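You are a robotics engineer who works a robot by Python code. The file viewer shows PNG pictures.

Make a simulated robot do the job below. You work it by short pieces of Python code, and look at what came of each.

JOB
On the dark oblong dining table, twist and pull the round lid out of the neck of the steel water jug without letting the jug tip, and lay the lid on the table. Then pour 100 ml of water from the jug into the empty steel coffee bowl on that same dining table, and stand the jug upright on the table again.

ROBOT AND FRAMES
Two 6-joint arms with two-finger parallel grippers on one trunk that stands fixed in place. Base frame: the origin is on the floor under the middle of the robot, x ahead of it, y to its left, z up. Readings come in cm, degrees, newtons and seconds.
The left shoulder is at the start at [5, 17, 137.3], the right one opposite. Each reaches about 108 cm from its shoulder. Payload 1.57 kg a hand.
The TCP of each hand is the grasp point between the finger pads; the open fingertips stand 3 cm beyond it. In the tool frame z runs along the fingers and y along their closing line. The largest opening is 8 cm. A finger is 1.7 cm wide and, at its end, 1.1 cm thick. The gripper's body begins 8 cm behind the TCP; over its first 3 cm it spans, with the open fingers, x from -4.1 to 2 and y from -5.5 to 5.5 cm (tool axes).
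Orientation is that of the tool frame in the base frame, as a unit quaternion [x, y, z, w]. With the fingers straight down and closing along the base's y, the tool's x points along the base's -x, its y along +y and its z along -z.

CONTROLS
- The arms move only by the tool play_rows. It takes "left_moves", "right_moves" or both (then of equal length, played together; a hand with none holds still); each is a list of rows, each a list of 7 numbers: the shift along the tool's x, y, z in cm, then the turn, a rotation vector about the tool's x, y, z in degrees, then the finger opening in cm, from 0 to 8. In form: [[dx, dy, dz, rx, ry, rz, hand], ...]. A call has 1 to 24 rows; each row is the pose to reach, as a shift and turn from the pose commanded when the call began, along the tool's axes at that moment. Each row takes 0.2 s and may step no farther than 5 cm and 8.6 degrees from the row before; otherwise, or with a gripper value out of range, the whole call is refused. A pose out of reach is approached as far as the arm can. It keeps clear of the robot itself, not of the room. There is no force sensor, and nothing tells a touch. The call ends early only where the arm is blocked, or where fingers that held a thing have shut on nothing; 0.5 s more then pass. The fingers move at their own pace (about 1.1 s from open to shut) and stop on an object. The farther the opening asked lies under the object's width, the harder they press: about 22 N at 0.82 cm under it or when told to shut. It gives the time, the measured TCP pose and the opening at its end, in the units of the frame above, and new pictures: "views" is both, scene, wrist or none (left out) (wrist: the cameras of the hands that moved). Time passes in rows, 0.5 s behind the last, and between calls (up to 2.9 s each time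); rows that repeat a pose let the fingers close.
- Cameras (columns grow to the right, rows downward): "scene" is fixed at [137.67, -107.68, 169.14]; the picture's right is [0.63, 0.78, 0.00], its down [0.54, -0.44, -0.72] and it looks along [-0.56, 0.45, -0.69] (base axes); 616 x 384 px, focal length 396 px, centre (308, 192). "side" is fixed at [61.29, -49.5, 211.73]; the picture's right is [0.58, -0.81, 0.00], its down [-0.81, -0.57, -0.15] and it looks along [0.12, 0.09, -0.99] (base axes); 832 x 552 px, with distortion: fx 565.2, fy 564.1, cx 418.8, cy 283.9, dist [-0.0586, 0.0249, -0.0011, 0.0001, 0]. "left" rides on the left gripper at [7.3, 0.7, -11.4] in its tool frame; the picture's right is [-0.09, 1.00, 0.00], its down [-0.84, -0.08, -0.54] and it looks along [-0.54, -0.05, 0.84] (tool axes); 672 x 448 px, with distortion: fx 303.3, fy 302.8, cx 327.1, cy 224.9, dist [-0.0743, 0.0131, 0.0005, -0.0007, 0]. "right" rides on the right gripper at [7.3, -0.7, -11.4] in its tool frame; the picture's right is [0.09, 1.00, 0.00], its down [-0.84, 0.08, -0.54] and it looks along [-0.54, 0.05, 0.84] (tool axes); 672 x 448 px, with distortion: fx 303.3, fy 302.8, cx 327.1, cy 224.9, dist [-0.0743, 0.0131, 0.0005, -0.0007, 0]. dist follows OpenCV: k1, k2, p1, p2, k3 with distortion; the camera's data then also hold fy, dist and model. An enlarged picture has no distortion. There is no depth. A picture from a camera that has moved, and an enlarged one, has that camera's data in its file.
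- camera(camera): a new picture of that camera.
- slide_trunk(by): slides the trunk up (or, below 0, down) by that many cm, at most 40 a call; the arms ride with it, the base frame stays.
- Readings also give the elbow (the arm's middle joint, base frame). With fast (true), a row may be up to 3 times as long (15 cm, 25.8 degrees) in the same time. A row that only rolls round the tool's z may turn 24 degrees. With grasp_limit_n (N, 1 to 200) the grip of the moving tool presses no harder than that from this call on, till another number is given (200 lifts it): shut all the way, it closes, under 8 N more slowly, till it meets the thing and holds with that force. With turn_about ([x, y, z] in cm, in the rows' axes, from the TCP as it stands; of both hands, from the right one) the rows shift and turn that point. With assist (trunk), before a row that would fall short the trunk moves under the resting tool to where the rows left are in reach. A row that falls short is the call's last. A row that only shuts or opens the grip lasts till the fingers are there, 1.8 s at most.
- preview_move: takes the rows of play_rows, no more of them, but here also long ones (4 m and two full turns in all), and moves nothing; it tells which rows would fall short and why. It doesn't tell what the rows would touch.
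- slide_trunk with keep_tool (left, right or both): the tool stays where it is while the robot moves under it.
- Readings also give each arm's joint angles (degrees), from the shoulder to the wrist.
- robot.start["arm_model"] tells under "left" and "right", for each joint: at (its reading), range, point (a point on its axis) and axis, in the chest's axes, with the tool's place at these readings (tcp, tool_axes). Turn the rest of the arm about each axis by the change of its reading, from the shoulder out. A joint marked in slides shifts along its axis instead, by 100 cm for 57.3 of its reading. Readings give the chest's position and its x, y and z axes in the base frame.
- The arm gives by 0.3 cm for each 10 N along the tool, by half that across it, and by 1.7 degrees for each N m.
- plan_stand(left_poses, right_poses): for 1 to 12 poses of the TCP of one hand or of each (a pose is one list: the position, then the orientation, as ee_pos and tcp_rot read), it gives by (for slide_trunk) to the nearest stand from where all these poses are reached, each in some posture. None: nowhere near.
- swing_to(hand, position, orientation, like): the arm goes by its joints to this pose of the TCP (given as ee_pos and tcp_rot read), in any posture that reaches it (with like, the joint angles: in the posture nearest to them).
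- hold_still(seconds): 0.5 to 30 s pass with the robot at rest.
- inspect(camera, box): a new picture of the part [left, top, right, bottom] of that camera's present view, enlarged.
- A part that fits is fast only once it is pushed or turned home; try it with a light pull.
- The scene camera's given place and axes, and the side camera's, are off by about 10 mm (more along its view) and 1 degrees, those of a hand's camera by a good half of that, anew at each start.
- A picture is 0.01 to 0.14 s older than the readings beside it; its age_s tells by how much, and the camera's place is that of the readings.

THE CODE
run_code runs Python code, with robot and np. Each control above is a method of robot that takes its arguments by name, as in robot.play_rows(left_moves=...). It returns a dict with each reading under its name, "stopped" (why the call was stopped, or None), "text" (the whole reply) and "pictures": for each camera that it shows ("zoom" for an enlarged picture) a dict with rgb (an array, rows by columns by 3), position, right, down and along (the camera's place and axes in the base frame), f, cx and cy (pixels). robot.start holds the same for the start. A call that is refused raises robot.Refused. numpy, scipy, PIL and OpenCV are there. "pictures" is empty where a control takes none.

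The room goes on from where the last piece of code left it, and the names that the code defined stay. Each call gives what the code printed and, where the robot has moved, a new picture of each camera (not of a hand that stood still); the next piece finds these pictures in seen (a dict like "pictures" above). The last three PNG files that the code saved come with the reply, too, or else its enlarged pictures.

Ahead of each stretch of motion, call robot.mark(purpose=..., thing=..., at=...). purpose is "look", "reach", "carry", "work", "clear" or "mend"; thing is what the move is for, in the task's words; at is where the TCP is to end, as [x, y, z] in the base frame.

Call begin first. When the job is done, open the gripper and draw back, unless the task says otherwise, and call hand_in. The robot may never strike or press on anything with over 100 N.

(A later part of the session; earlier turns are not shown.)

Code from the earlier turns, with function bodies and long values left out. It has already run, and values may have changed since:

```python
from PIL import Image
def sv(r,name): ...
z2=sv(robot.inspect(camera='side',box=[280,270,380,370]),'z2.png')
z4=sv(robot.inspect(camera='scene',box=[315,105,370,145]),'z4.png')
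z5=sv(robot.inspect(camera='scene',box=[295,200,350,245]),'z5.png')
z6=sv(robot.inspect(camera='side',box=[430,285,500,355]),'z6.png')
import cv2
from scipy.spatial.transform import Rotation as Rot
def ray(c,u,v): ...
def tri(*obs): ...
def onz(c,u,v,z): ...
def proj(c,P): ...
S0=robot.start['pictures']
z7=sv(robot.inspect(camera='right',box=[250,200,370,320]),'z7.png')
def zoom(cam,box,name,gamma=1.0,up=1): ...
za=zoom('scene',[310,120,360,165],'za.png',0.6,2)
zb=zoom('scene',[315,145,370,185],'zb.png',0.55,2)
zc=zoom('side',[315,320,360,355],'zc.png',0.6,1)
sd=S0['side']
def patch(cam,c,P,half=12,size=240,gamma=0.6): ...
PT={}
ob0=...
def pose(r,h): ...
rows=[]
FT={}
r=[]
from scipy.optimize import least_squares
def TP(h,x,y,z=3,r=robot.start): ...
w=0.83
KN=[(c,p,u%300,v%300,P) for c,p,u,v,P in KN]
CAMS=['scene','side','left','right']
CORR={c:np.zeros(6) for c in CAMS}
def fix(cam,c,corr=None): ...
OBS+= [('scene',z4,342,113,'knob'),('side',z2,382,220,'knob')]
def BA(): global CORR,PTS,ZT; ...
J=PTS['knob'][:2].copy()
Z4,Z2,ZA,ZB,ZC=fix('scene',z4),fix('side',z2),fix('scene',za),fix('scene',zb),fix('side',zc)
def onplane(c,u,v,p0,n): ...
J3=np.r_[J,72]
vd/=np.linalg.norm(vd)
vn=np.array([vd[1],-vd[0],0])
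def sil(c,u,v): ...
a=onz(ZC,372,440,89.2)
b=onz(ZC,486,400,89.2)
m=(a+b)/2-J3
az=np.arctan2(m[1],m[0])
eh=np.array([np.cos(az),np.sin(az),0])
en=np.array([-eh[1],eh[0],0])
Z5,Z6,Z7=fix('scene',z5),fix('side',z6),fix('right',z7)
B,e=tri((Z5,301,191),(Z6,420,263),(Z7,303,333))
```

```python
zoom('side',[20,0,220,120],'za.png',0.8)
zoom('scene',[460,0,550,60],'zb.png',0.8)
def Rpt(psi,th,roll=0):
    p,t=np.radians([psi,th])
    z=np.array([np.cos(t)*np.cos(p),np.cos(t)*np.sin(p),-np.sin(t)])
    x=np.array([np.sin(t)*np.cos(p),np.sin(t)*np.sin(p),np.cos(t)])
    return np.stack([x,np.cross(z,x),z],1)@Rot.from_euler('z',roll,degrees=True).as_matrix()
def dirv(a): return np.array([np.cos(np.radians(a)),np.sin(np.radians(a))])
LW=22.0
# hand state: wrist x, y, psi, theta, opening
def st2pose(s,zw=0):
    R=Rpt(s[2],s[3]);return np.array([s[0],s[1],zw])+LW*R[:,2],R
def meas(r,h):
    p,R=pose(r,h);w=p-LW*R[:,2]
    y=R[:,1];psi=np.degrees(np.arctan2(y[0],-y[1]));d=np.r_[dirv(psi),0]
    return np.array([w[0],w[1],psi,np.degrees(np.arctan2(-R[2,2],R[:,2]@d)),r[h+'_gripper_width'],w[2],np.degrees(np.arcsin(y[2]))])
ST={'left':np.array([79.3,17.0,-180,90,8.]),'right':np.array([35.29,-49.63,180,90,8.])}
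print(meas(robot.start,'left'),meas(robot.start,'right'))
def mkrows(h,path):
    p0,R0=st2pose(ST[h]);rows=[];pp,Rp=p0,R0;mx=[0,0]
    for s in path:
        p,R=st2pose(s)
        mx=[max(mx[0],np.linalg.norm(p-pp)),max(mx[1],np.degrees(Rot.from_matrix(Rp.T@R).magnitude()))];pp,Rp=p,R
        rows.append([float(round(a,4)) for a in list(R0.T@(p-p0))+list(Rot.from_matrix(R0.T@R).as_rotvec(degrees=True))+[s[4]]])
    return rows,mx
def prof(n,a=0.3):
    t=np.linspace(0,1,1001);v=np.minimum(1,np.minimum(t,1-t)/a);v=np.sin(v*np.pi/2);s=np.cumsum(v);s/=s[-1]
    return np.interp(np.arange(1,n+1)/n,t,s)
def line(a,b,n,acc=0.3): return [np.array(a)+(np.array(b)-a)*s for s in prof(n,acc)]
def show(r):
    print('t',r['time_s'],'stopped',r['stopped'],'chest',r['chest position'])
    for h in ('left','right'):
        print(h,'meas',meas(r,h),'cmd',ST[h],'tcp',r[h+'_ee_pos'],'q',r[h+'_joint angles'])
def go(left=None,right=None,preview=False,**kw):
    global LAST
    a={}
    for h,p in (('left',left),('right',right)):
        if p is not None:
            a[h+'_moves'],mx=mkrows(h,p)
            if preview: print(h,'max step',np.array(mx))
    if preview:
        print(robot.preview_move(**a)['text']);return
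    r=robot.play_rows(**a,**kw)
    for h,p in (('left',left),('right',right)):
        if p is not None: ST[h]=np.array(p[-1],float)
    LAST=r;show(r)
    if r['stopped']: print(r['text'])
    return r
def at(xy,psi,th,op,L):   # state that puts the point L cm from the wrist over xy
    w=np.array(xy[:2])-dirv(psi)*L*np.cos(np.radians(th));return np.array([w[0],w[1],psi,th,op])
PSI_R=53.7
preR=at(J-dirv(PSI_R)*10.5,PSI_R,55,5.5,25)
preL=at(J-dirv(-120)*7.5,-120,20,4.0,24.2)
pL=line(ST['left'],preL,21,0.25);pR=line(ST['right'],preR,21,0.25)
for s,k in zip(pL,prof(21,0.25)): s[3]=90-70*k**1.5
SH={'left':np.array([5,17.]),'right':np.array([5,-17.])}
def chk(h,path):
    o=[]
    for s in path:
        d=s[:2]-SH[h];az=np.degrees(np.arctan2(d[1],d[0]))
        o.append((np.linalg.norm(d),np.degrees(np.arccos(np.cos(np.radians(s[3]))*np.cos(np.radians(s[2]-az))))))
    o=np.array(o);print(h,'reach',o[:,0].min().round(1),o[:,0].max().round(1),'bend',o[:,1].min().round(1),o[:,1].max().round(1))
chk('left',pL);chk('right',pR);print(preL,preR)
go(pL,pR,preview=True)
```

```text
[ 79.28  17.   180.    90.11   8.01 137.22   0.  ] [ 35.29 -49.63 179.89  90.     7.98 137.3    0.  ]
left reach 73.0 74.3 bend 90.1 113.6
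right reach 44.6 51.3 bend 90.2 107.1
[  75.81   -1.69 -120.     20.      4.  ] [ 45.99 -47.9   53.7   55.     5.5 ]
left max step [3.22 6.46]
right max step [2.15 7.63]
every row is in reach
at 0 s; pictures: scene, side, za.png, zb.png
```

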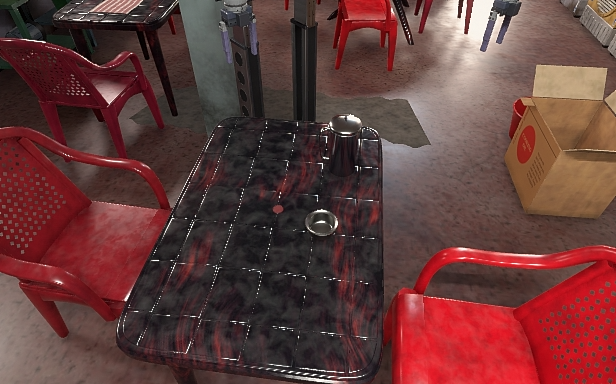

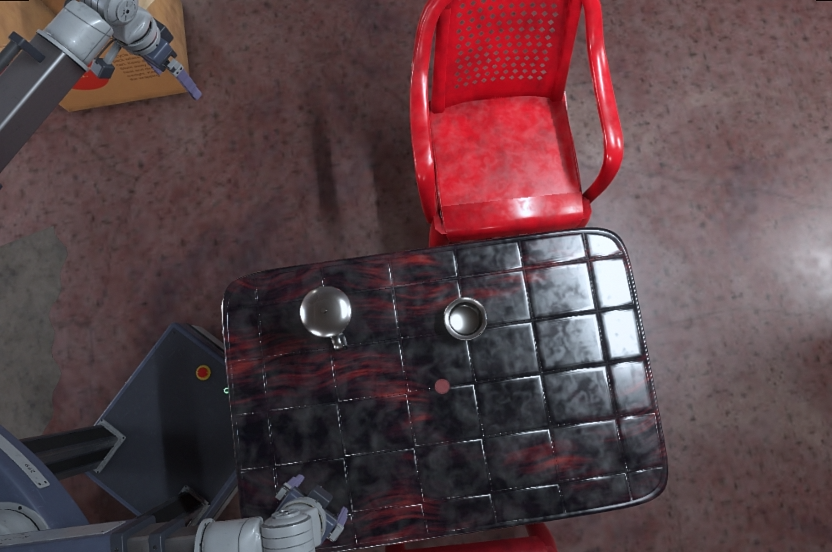

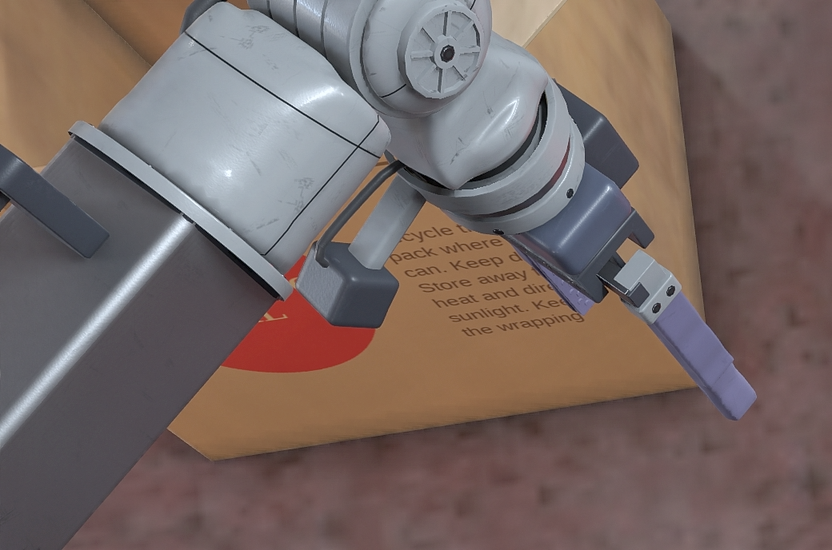

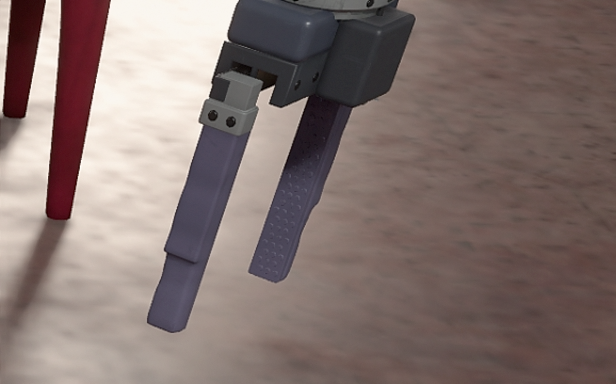

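```python
pL=line(ST['left'],preL,20,0.25);pR=line(ST['right'],preR,20,0.25)
for s,k in zip(pL,prof(20,0.25)): s[3]=90-70*k**1.9
chk('left',pL)
robot.mark(purpose='reach',thing='handle of the steel water jug and knob of its lid',at=[float(a) for a in st2pose(preR,102.8)[0]])
r1=go(pL,pR,views='both')
if not r1['stopped']:
    r=robot.slide_trunk(by=-34.5);LAST=r;show(r)
```

```text
left reach 73.0 74.3 bend 90.0 111.2
t 4.5 stopped None chest [0.16, -0.05, 137.25]
left meas [  75.61   -1.72 -119.97   19.88    4.09  137.29   -0.11] cmd [  75.81   -1.69 -120.     20.      4.  ] tcp [65.29, -19.65, 129.81] q [-14.8, 0.0, 8.7, 10.3, 69.4, -104.2, 84.5]
right meas [ 45.98 -48.04  53.37  54.91   5.51 137.21  -0.08] cmd [ 45.99 -47.9   53.7   55.     5.5 ] tcp [53.5, -37.88, 119.21] q [37.0, 0.0, 3.3, 3.3, 35.0, -90.5, 89.6]
t 8.9 stopped None chest [-0.08, -0.02, 102.82]
left meas [  75.64   -1.73 -119.79   19.81    4.09  102.73    0.09] cmd [  75.81   -1.69 -120.     20.      4.  ] tcp [65.35, -19.69, 95.28] q [-14.8, 0.0, 8.7, 10.3, 69.5, -104.2, 84.8]
right meas [ 46.02 -47.94  53.73  54.78   5.51 102.76  -0.19] cmd [ 45.99 -47.9   53.7   55.     5.5 ] tcp [53.48, -37.68, 84.79] q [37.1, 0.0, 3.3, 3.3, 35.1, -90.5, 89.4]
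at 9 s; pictures: scene, right, left, side
```

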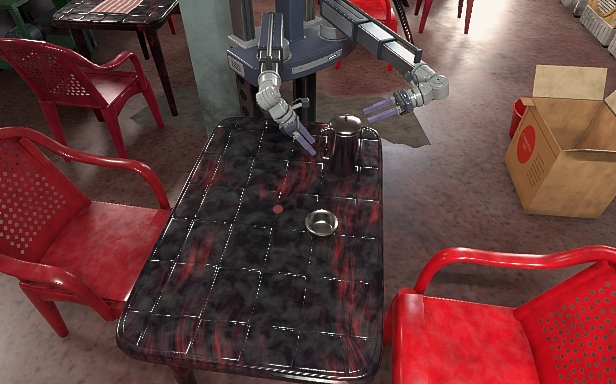

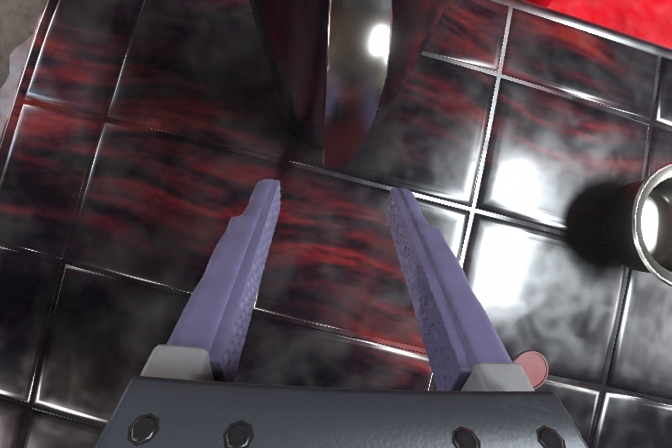

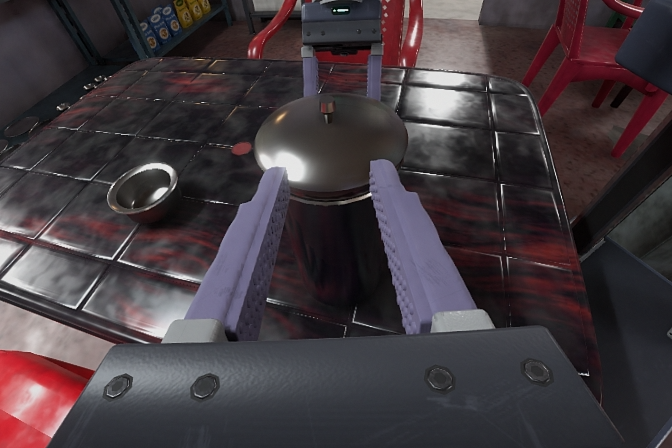

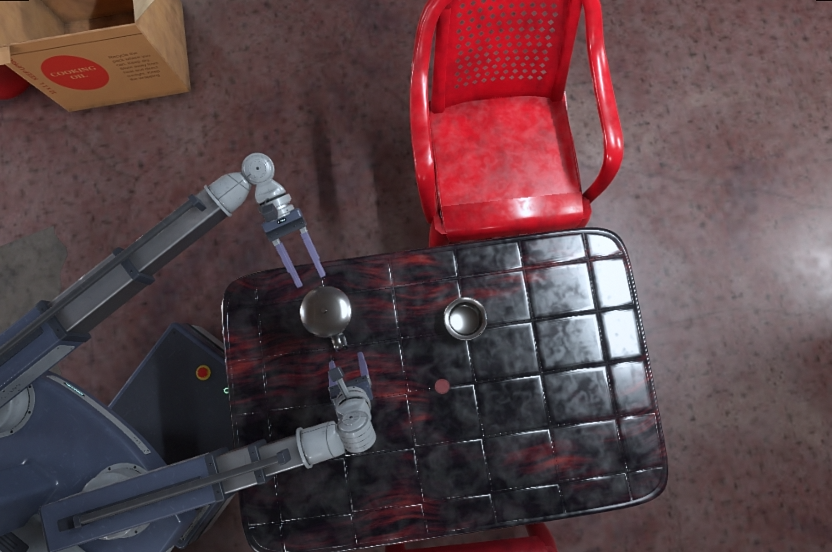

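```python
S1=dict(seen);R1=LAST
def fingers(r,h,z0=-7):
    p,R=pose(r,h);o=r[h+'_gripper_width']/2;L=[]
    for s in(-1,1):
        L.append(np.array([p+R@[a,s*o,b] for a,b in((-.83,z0),(-.83,3),(.83,3),(.83,z0))]))
    return L
def circ(c,r,z,n=48):
    a=np.linspace(0,2*np.pi,n+1);return np.stack([c[0]+r*np.cos(a),c[1]+r*np.sin(a),np.full(n+1,z)],1)
def zo(cam,box,name,curves=(),gamma=0.7,up=2):
    p=robot.inspect(camera=cam,box=box)['pictures'];p=p[list(p.keys())[0]]
    im=cv2.resize((255*(p['rgb']/255.)**gamma).astype(np.uint8),None,fx=up,fy=up,interpolation=cv2.INTER_CUBIC)
    c=fix(cam,p)
    for cu in curves:
        cv2.polylines(im,[(proj(c,cu)*up).round().astype(np.int32)],False,(0,255,0),1)
    Image.fromarray(im).save(name);return p
HP=np.array([(4.9,17.95),(6.38,18.34),(7.35,18.16),(8.12,17.51),(8.45,16.5),(8.49,14.78),(8.39,12.26),(8.24,9.66),(7.95,7.26),(7.39,5.83),(6.53,5.31),(4.9,5.07)])
def model(): return [circ(J,.5,94.83),circ(J,.58,94.2),circ(J,5.45,91.4),circ(J,4.88,72)]+[J3+s*.85*en+HP[:,:1]*eh+HP[:,1:]*[0,0,1] for s in(-1,1)]
cu=model()+fingers(LAST,'left')+fingers(LAST,'right')
a1=zo('scene',[290,95,400,165],'za.png',cu)
a2=zo('left',[240,60,420,210],'zb.png',cu,up=1.6)
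a3=zo('side',[270,255,390,385],'zc.png',cu,up=1.6)
```

```text
at 9 s; pictures: za.png, zb.png, zc.png
```

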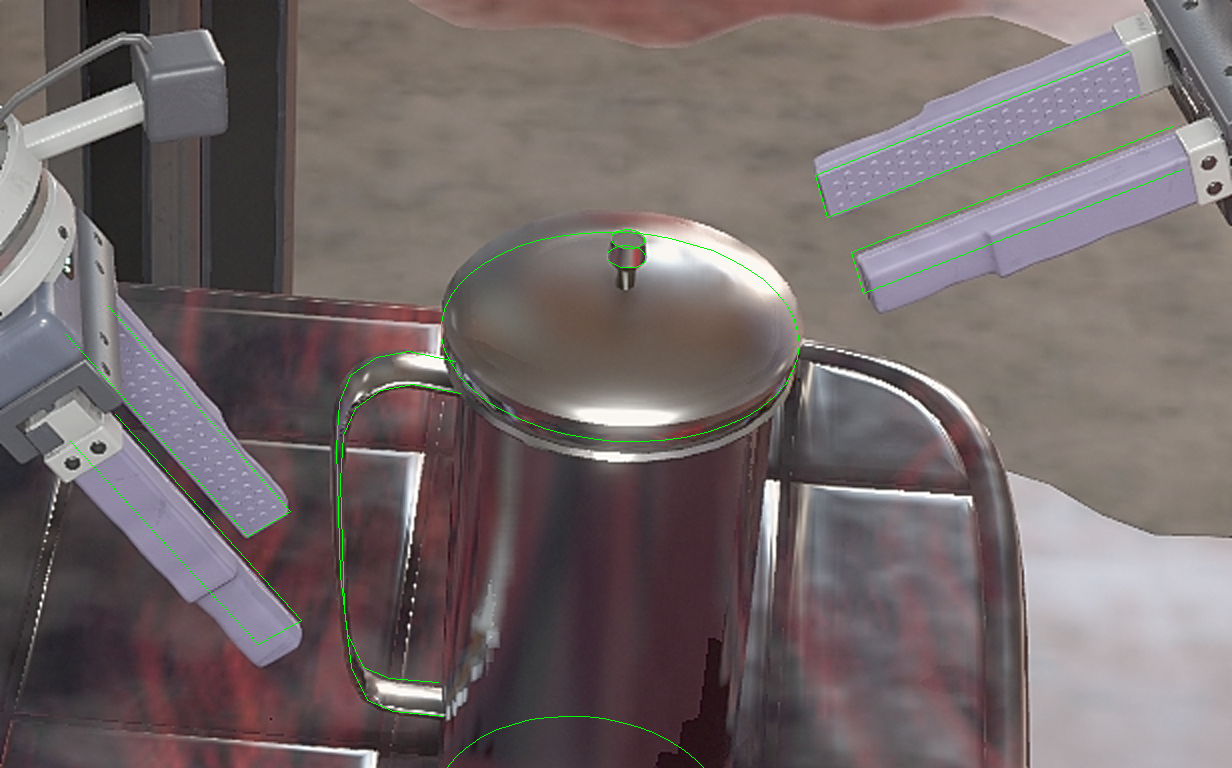

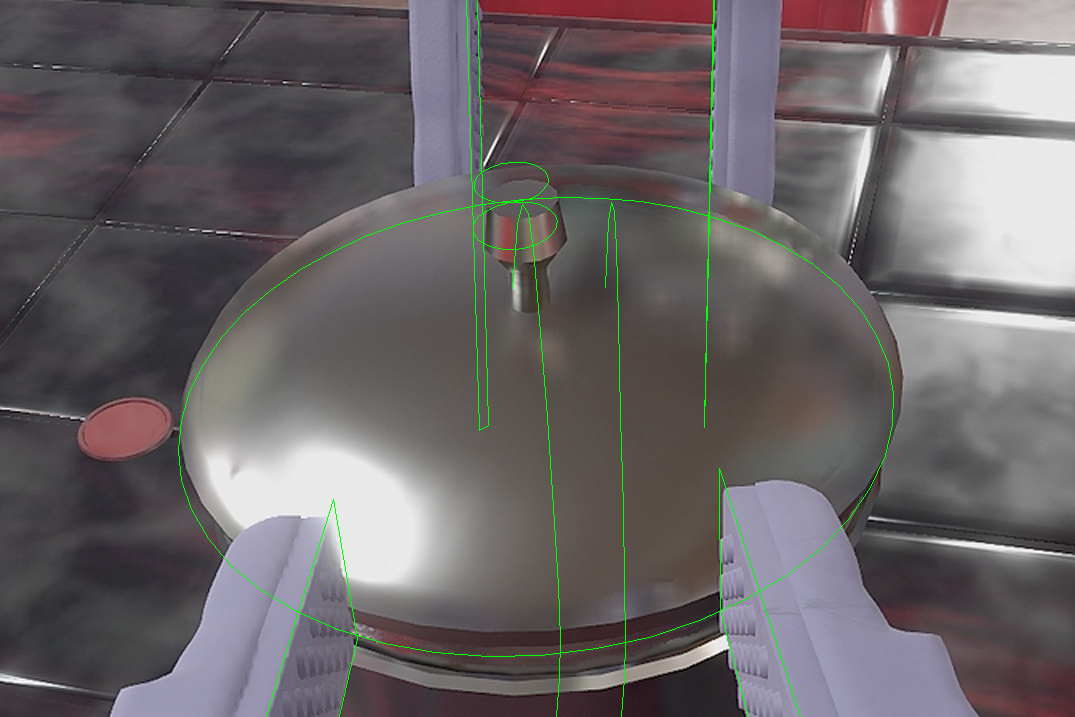

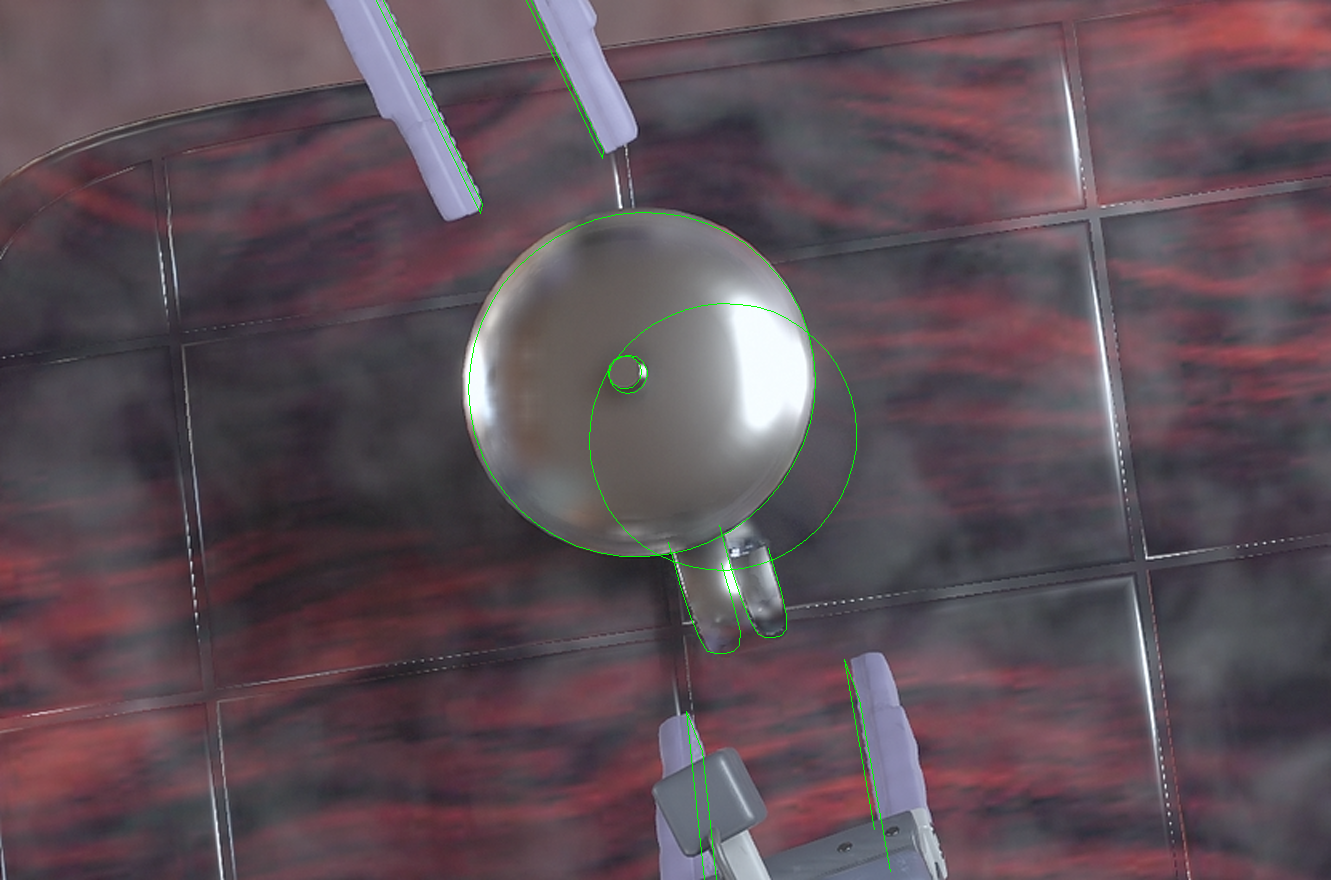

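```python
OBS+=[('left',a2,524/1.6,199/1.6,'knob'),('left',a2,125/1.6,427/1.6,'m0'),('right',S1['right'],472,209,'m1'),('right',S1['right'],500,74,'m9')]
KN+=[('scene',a1,816/2,176/2,TP('left',w,2.04,3,R1)),('scene',a1,830/2,217/2,TP('left',-w,2.04,3,R1)),
('scene',a1,289/2,511/2,TP('right',w,-2.75,3,R1)),('scene',a1,247/2,537/2,TP('right',-w,-2.75,3,R1)),
('side',a3,479/1.6,210/1.6,TP('left',w,2.04,3,R1)),('side',a3,606/1.6,153/1.6,TP('left',w,-2.04,3,R1)),
('side',a3,851/1.6,657/1.6,TP('right',w,2.75,3,R1)),('side',a3,691/1.6,713/1.6,TP('right',w,-2.75,3,R1))]
BA()
J=PTS['knob'][:2].copy();J3=np.r_[J,72]
assert np.linalg.norm(J-[60.65,-27.83])<0.25
gR=at(J-dirv(PSI_R)*5.75,PSI_R,55,3.2,25)
gL=at(J,-120,20,2.6,24.1)
robot.mark(purpose='reach',thing='knob of the round lid, and the handle of the jug',at=[float(a) for a in st2pose(gL,102.75)[0]])
r=go(line(ST['left'],gL,8,.4),line(ST['right'],gR,8,.4))
cu=fingers(LAST,'left')+fingers(LAST,'right')
a1=zo('scene',[305,100,385,165],'za.png',[])
a2=zo('left',[260,120,400,230],'zb.png',[],up=1.4)
a3=zo('side',[290,280,370,360],'zc.png',[],up=1.2)
```

```text
rms 0.7979226013715184 max 2.930788187382167 groove z 71.94111452780693 0.057692816992952804
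{'scene': array([ 0.02, -0.34,  0.58, -0.91,  0.39, -0.01]), 'side': array([ 0.3 ,  0.46,  0.99,  0.29,  0.64, -0.06]), 'left': array([ 0.  ,  0.73,  0.77, -0.16, -0.27, -0.67]), 'right': array([-0.08, -0.43,  0.48, -0.17, -1.  ,  1.13])}
{'knob': array([ 60.63, -27.77,  94.69]), 'm0': array([ 62.27, -57.97,  72.22]), 'm1': array([ 65.71, -43.01,  71.94]), 'm2': array([ 56.22, -52.01,  71.94]), 'm3': array([ 44.61, -39.68,  71.93]), 'm4': array([ 67.5 , -64.  ,  71.94]), 'm5': array([ 88.32, -67.  ,  71.94]), 'm6': array([ 69.3 , -84.92,  71.93]), 'm7': array([ 33.04, -27.37,  71.94]), 'm8': array([ 46.76, -60.98,  71.95]), 'm9': array([ 75.28, -34.08,  71.95])}
t 11.8 stopped None chest [-0.09, -0.02, 102.84]
left meas [  71.84   -8.01 -119.98   20.02    2.49  102.67   -0.19] cmd [  71.95   -8.16 -120.     20.      2.6 ] tcp [61.53, -25.93, 95.14] q [-20.6, 0.0, 8.2, 9.8, 69.8, -98.8, 86.6]
right meas [ 48.69 -43.94  53.7   55.     3.22 102.77   0.23] cmd [ 48.73 -43.96  53.7   55.     3.2 ] tcp [56.22, -33.81, 84.75] q [31.6, 0.0, 3.2, 3.2, 34.9, -87.2, 93.7]
at 12 s; pictures: scene, right, left, side, za.png, zb.png, zc.png
```

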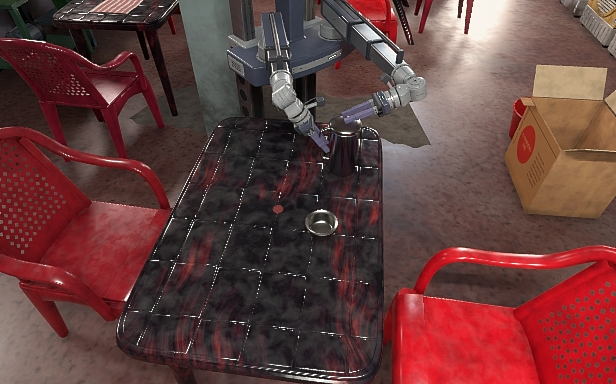

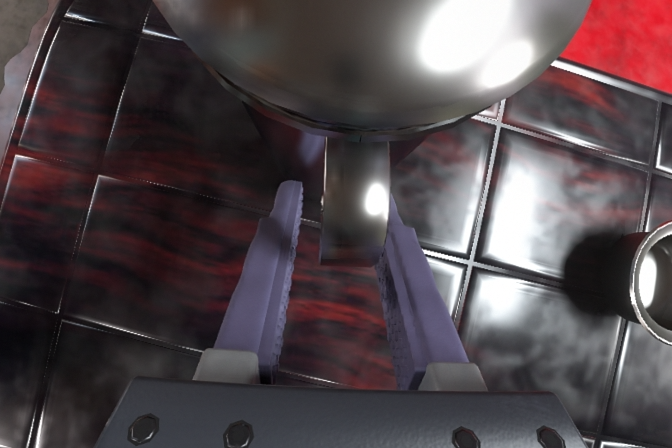

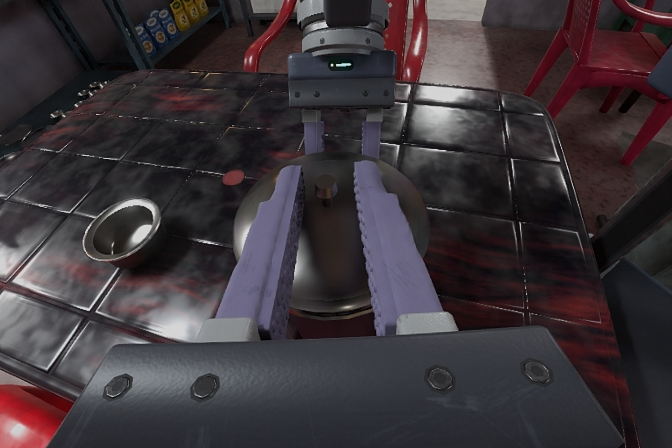

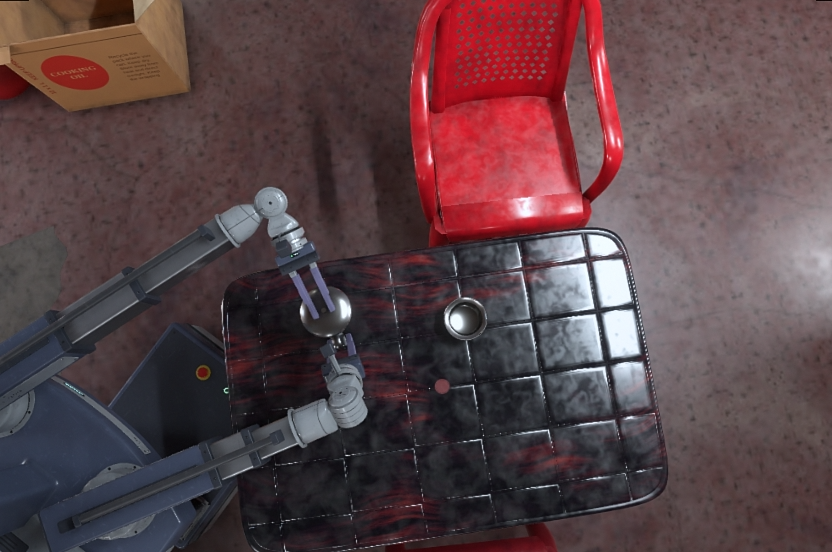

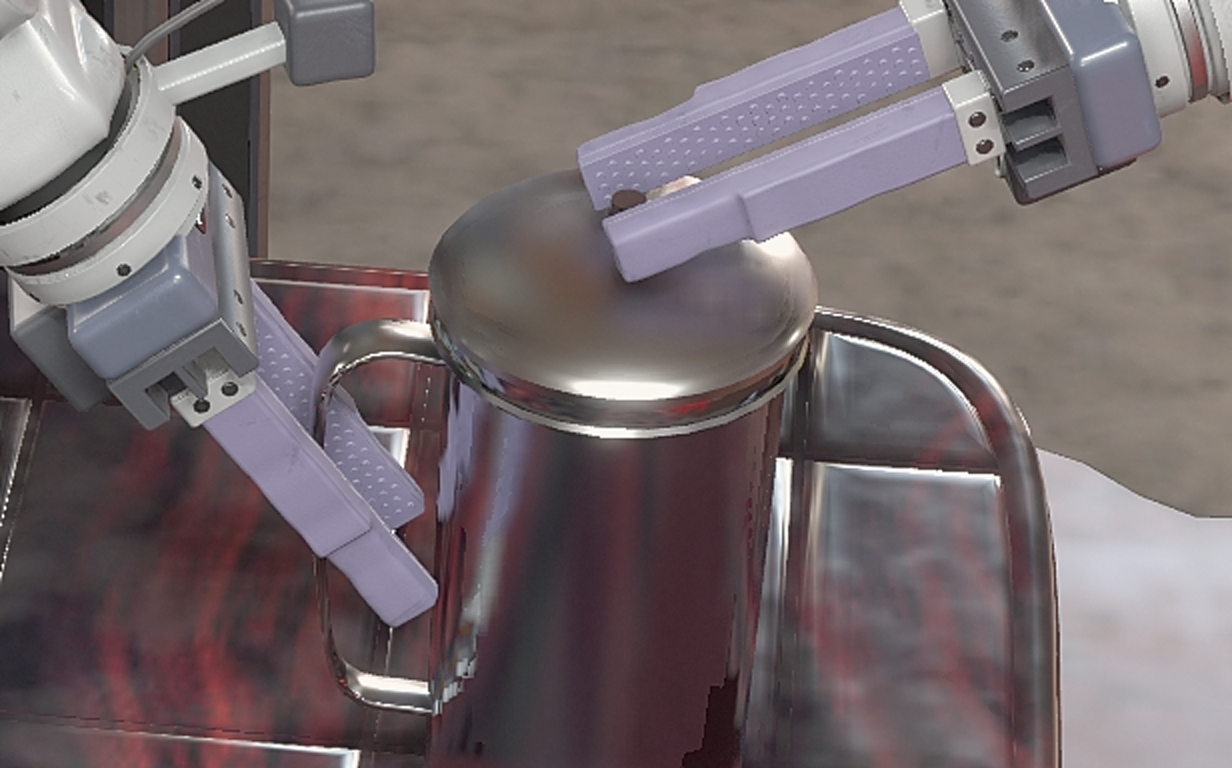

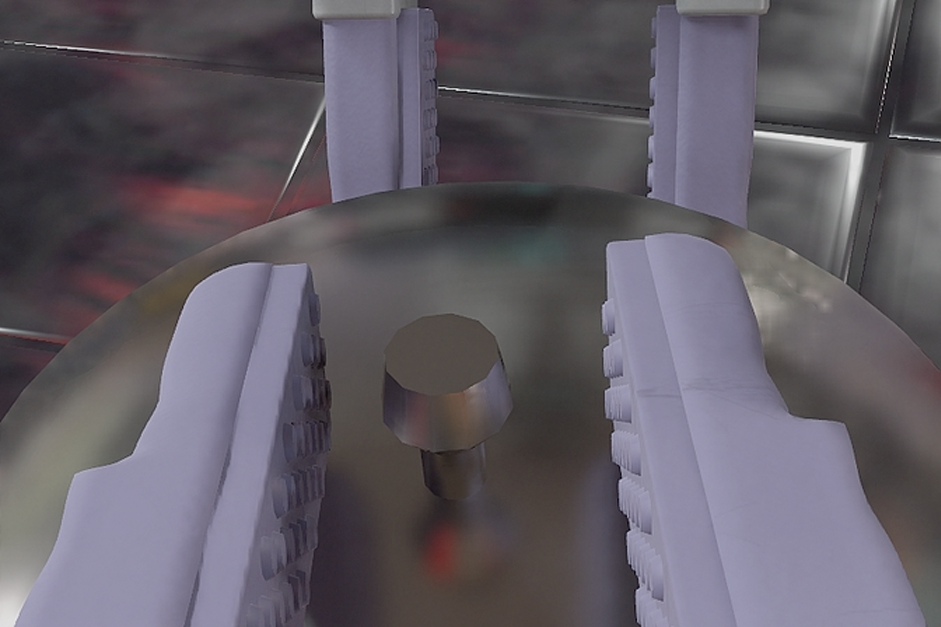

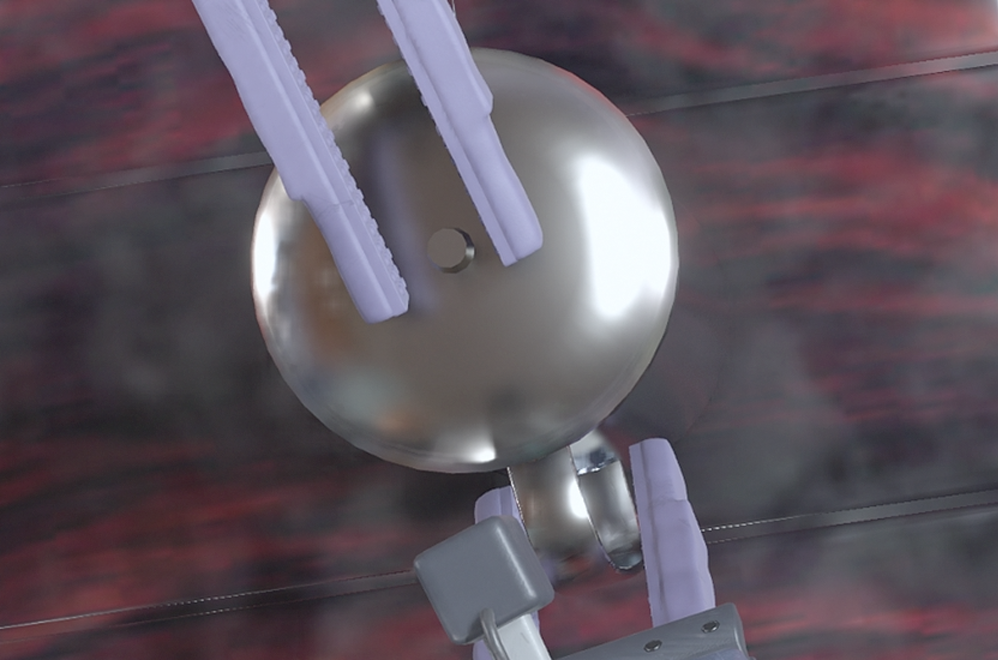

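```python
def op(s,o): s=np.array(s,float);s[4]=o;return s
r=go([op(ST['left'],0)],[op(ST['right'],0)])
k0=zo('left',[285,140,375,220],'zc.png',[],up=1)
if 0.6<r['left_gripper_width']<1.5 and 1.2<r['right_gripper_width']<2.1:
    H0=24.1*np.sin(np.radians(20))
    def lidst(xy,psi,lift): return at(xy,psi,np.degrees(np.arcsin((H0-lift)/24.1)),0,24.1)
    path=[lidst(J,-120+32*s,1.0*max(0,(s-0.4)/0.6)**1.3) for s in prof(18,.25)]
    robot.mark(purpose='work',thing='twist and pull the round lid out of the neck of the jug',at=[float(a) for a in st2pose(path[-1],102.75)[0]])
    r=go(path)
    a1=zo('scene',[305,100,385,180],'za.png',[circ(J,4.88,72.1)])
    a2=zo('left',[285,140,375,220],'zb.png',[],up=1)
```

```text
t 12.9 stopped None chest [-0.1, -0.04, 102.83]
left meas [  71.87   -8.   -119.91   19.83    1.05  102.63   -0.19] cmd [  71.95   -8.16 -120.     20.      0.  ] tcp [61.57, -25.95, 95.17] q [-20.5, 0.0, 8.2, 9.8, 69.9, -98.8, 86.6]
right meas [ 48.71 -44.    53.83  54.96   1.66 102.76   0.17] cmd [ 48.73 -43.96  53.7   55.     0.  ] tcp [56.21, -33.83, 84.75] q [31.6, 0.0, 3.2, 3.2, 34.9, -87.2, 93.7]
t 17.2 stopped None chest [-0.1, -0.04, 102.84]
left meas [ 59.7   -4.76 -87.75  17.43   1.05 102.7   -0.06] cmd [ 59.83  -4.8  -88.    17.49   0.  ] tcp [60.53, -25.73, 96.11] q [-21.7, 0.0, 4.6, 6.2, 71.2, -67.3, 97.4]
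right meas [ 48.73 -44.02  53.75  54.8    1.67 102.74   0.09] cmd [ 48.73 -43.96  53.7   55.     0.  ] tcp [56.25, -33.81, 84.76] q [31.6, 0.0, 3.2, 3.3, 35.0, -87.2, 93.7]
at 17 s; pictures: scene, right, left, side, zc.png, za.png, zb.png
```

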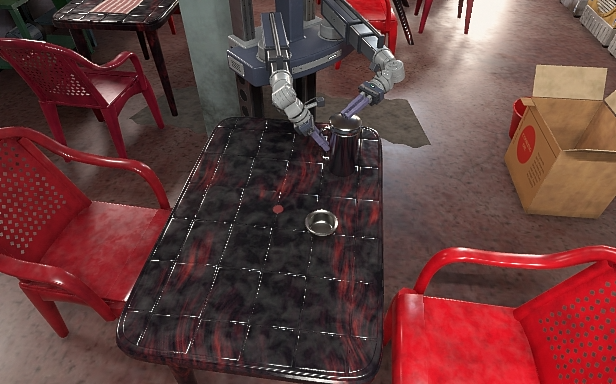

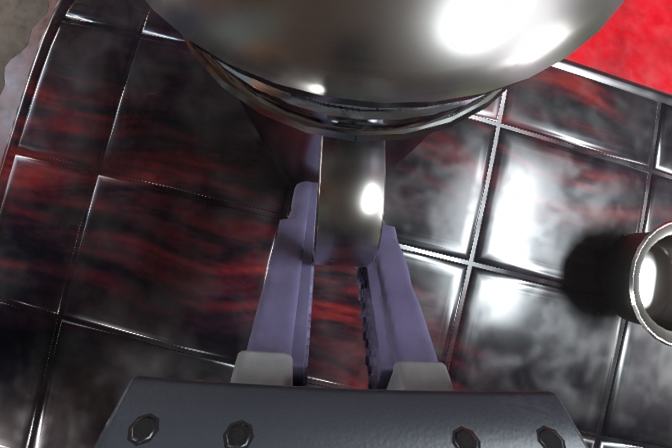

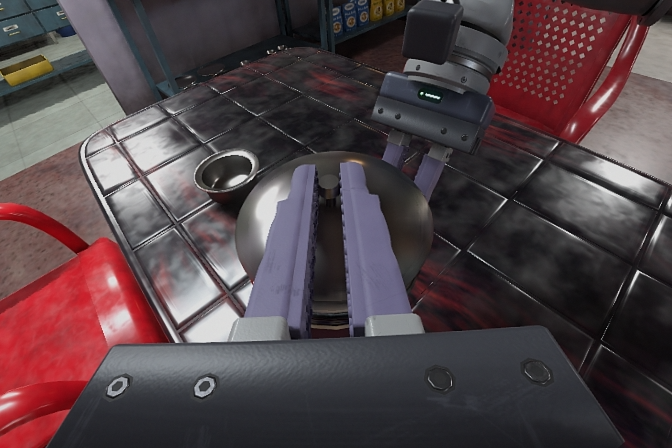

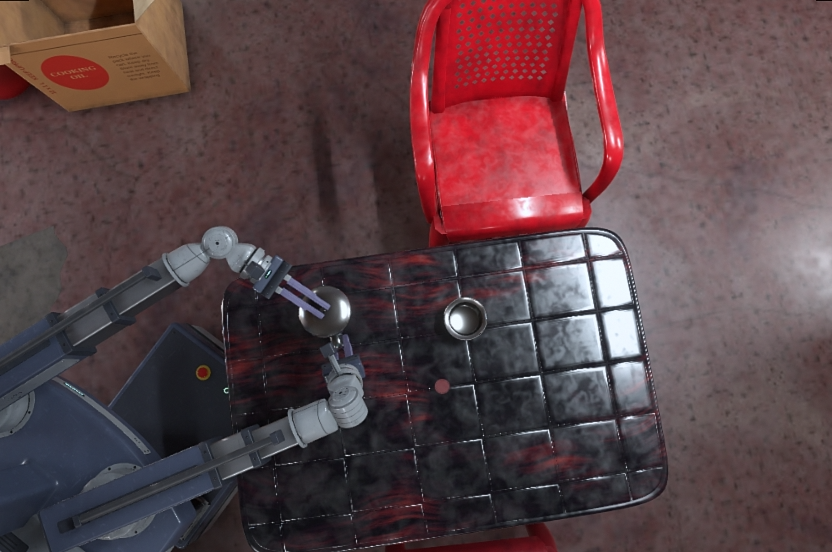

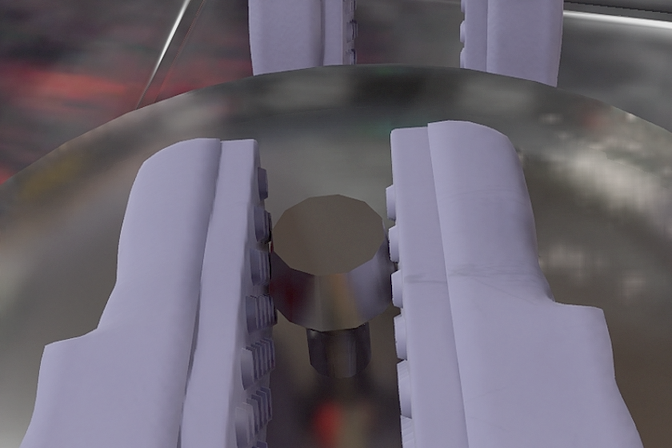

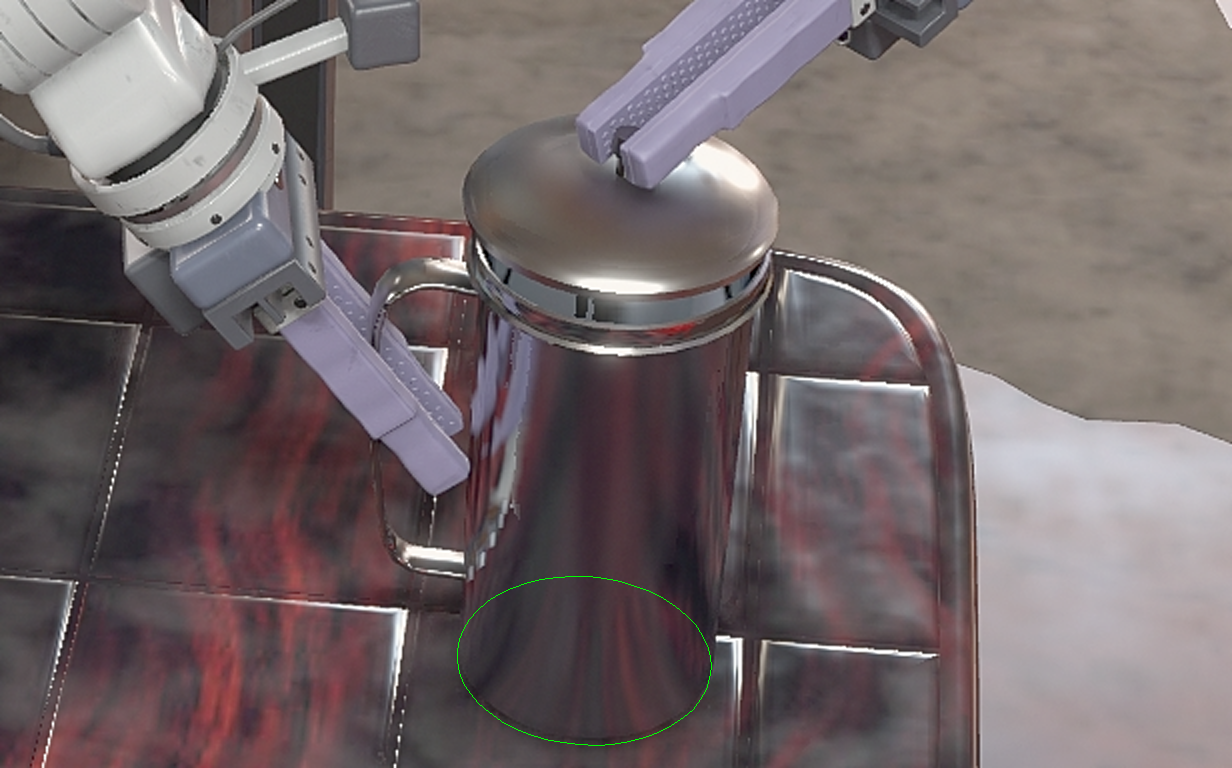

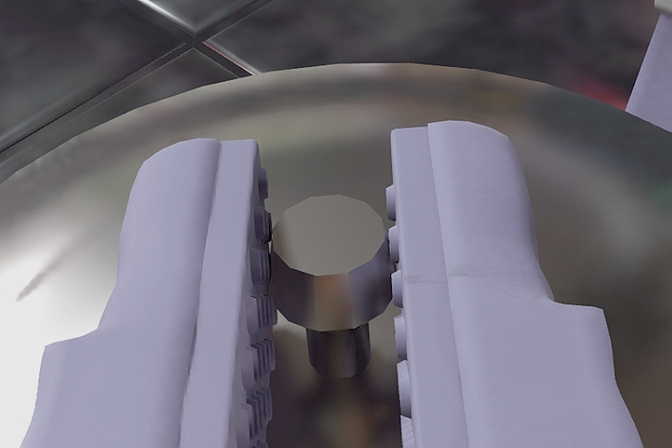

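```python
def lidst2(xy,psi,lift,k=1):
    th=np.degrees(np.arcsin((H0-lift)/24.1))
    return at(np.array(xy)-dirv(psi)*k*3.8*np.sin(np.radians(20-th)),psi,th,0,24.1)
path=[lidst2(J,-88+6*s,1+2.6*s,min(1,s*4)) for s in prof(9,.35)]
robot.mark(purpose='work',thing='pull the round lid clear of the neck of the jug',at=[float(a) for a in st2pose(path[-1],102.75)[0]])
r=go(path)
a1=zo('scene',[315,100,375,150],'za.png',[])
a2=zo('right',[130,0,580,200],'zb.png',[],up=1.5)
a3=zo('scene',[200,0,420,140],'zc.png',[])
```

```text
t 19.8 stopped None chest [-0.1, -0.03, 102.84]
left meas [ 57.36  -3.73 -82.16  11.05   1.05 102.78   0.05] cmd [ 57.26  -3.77 -82.    11.11   0.  ] tcp [60.3, -25.12, 98.56] q [-21.6, 0.0, 3.9, 5.4, 77.5, -61.2, 96.1]
right meas [ 48.73 -44.02  53.75  54.8    1.67 102.74   0.09] cmd [ 48.73 -43.96  53.7   55.     0.  ] tcp [56.25, -33.81, 84.76] q [31.6, 0.0, 3.2, 3.2, 35.0, -87.2, 93.7]
at 20 s; pictures: scene, left, side, za.png, zb.png, zc.png
```

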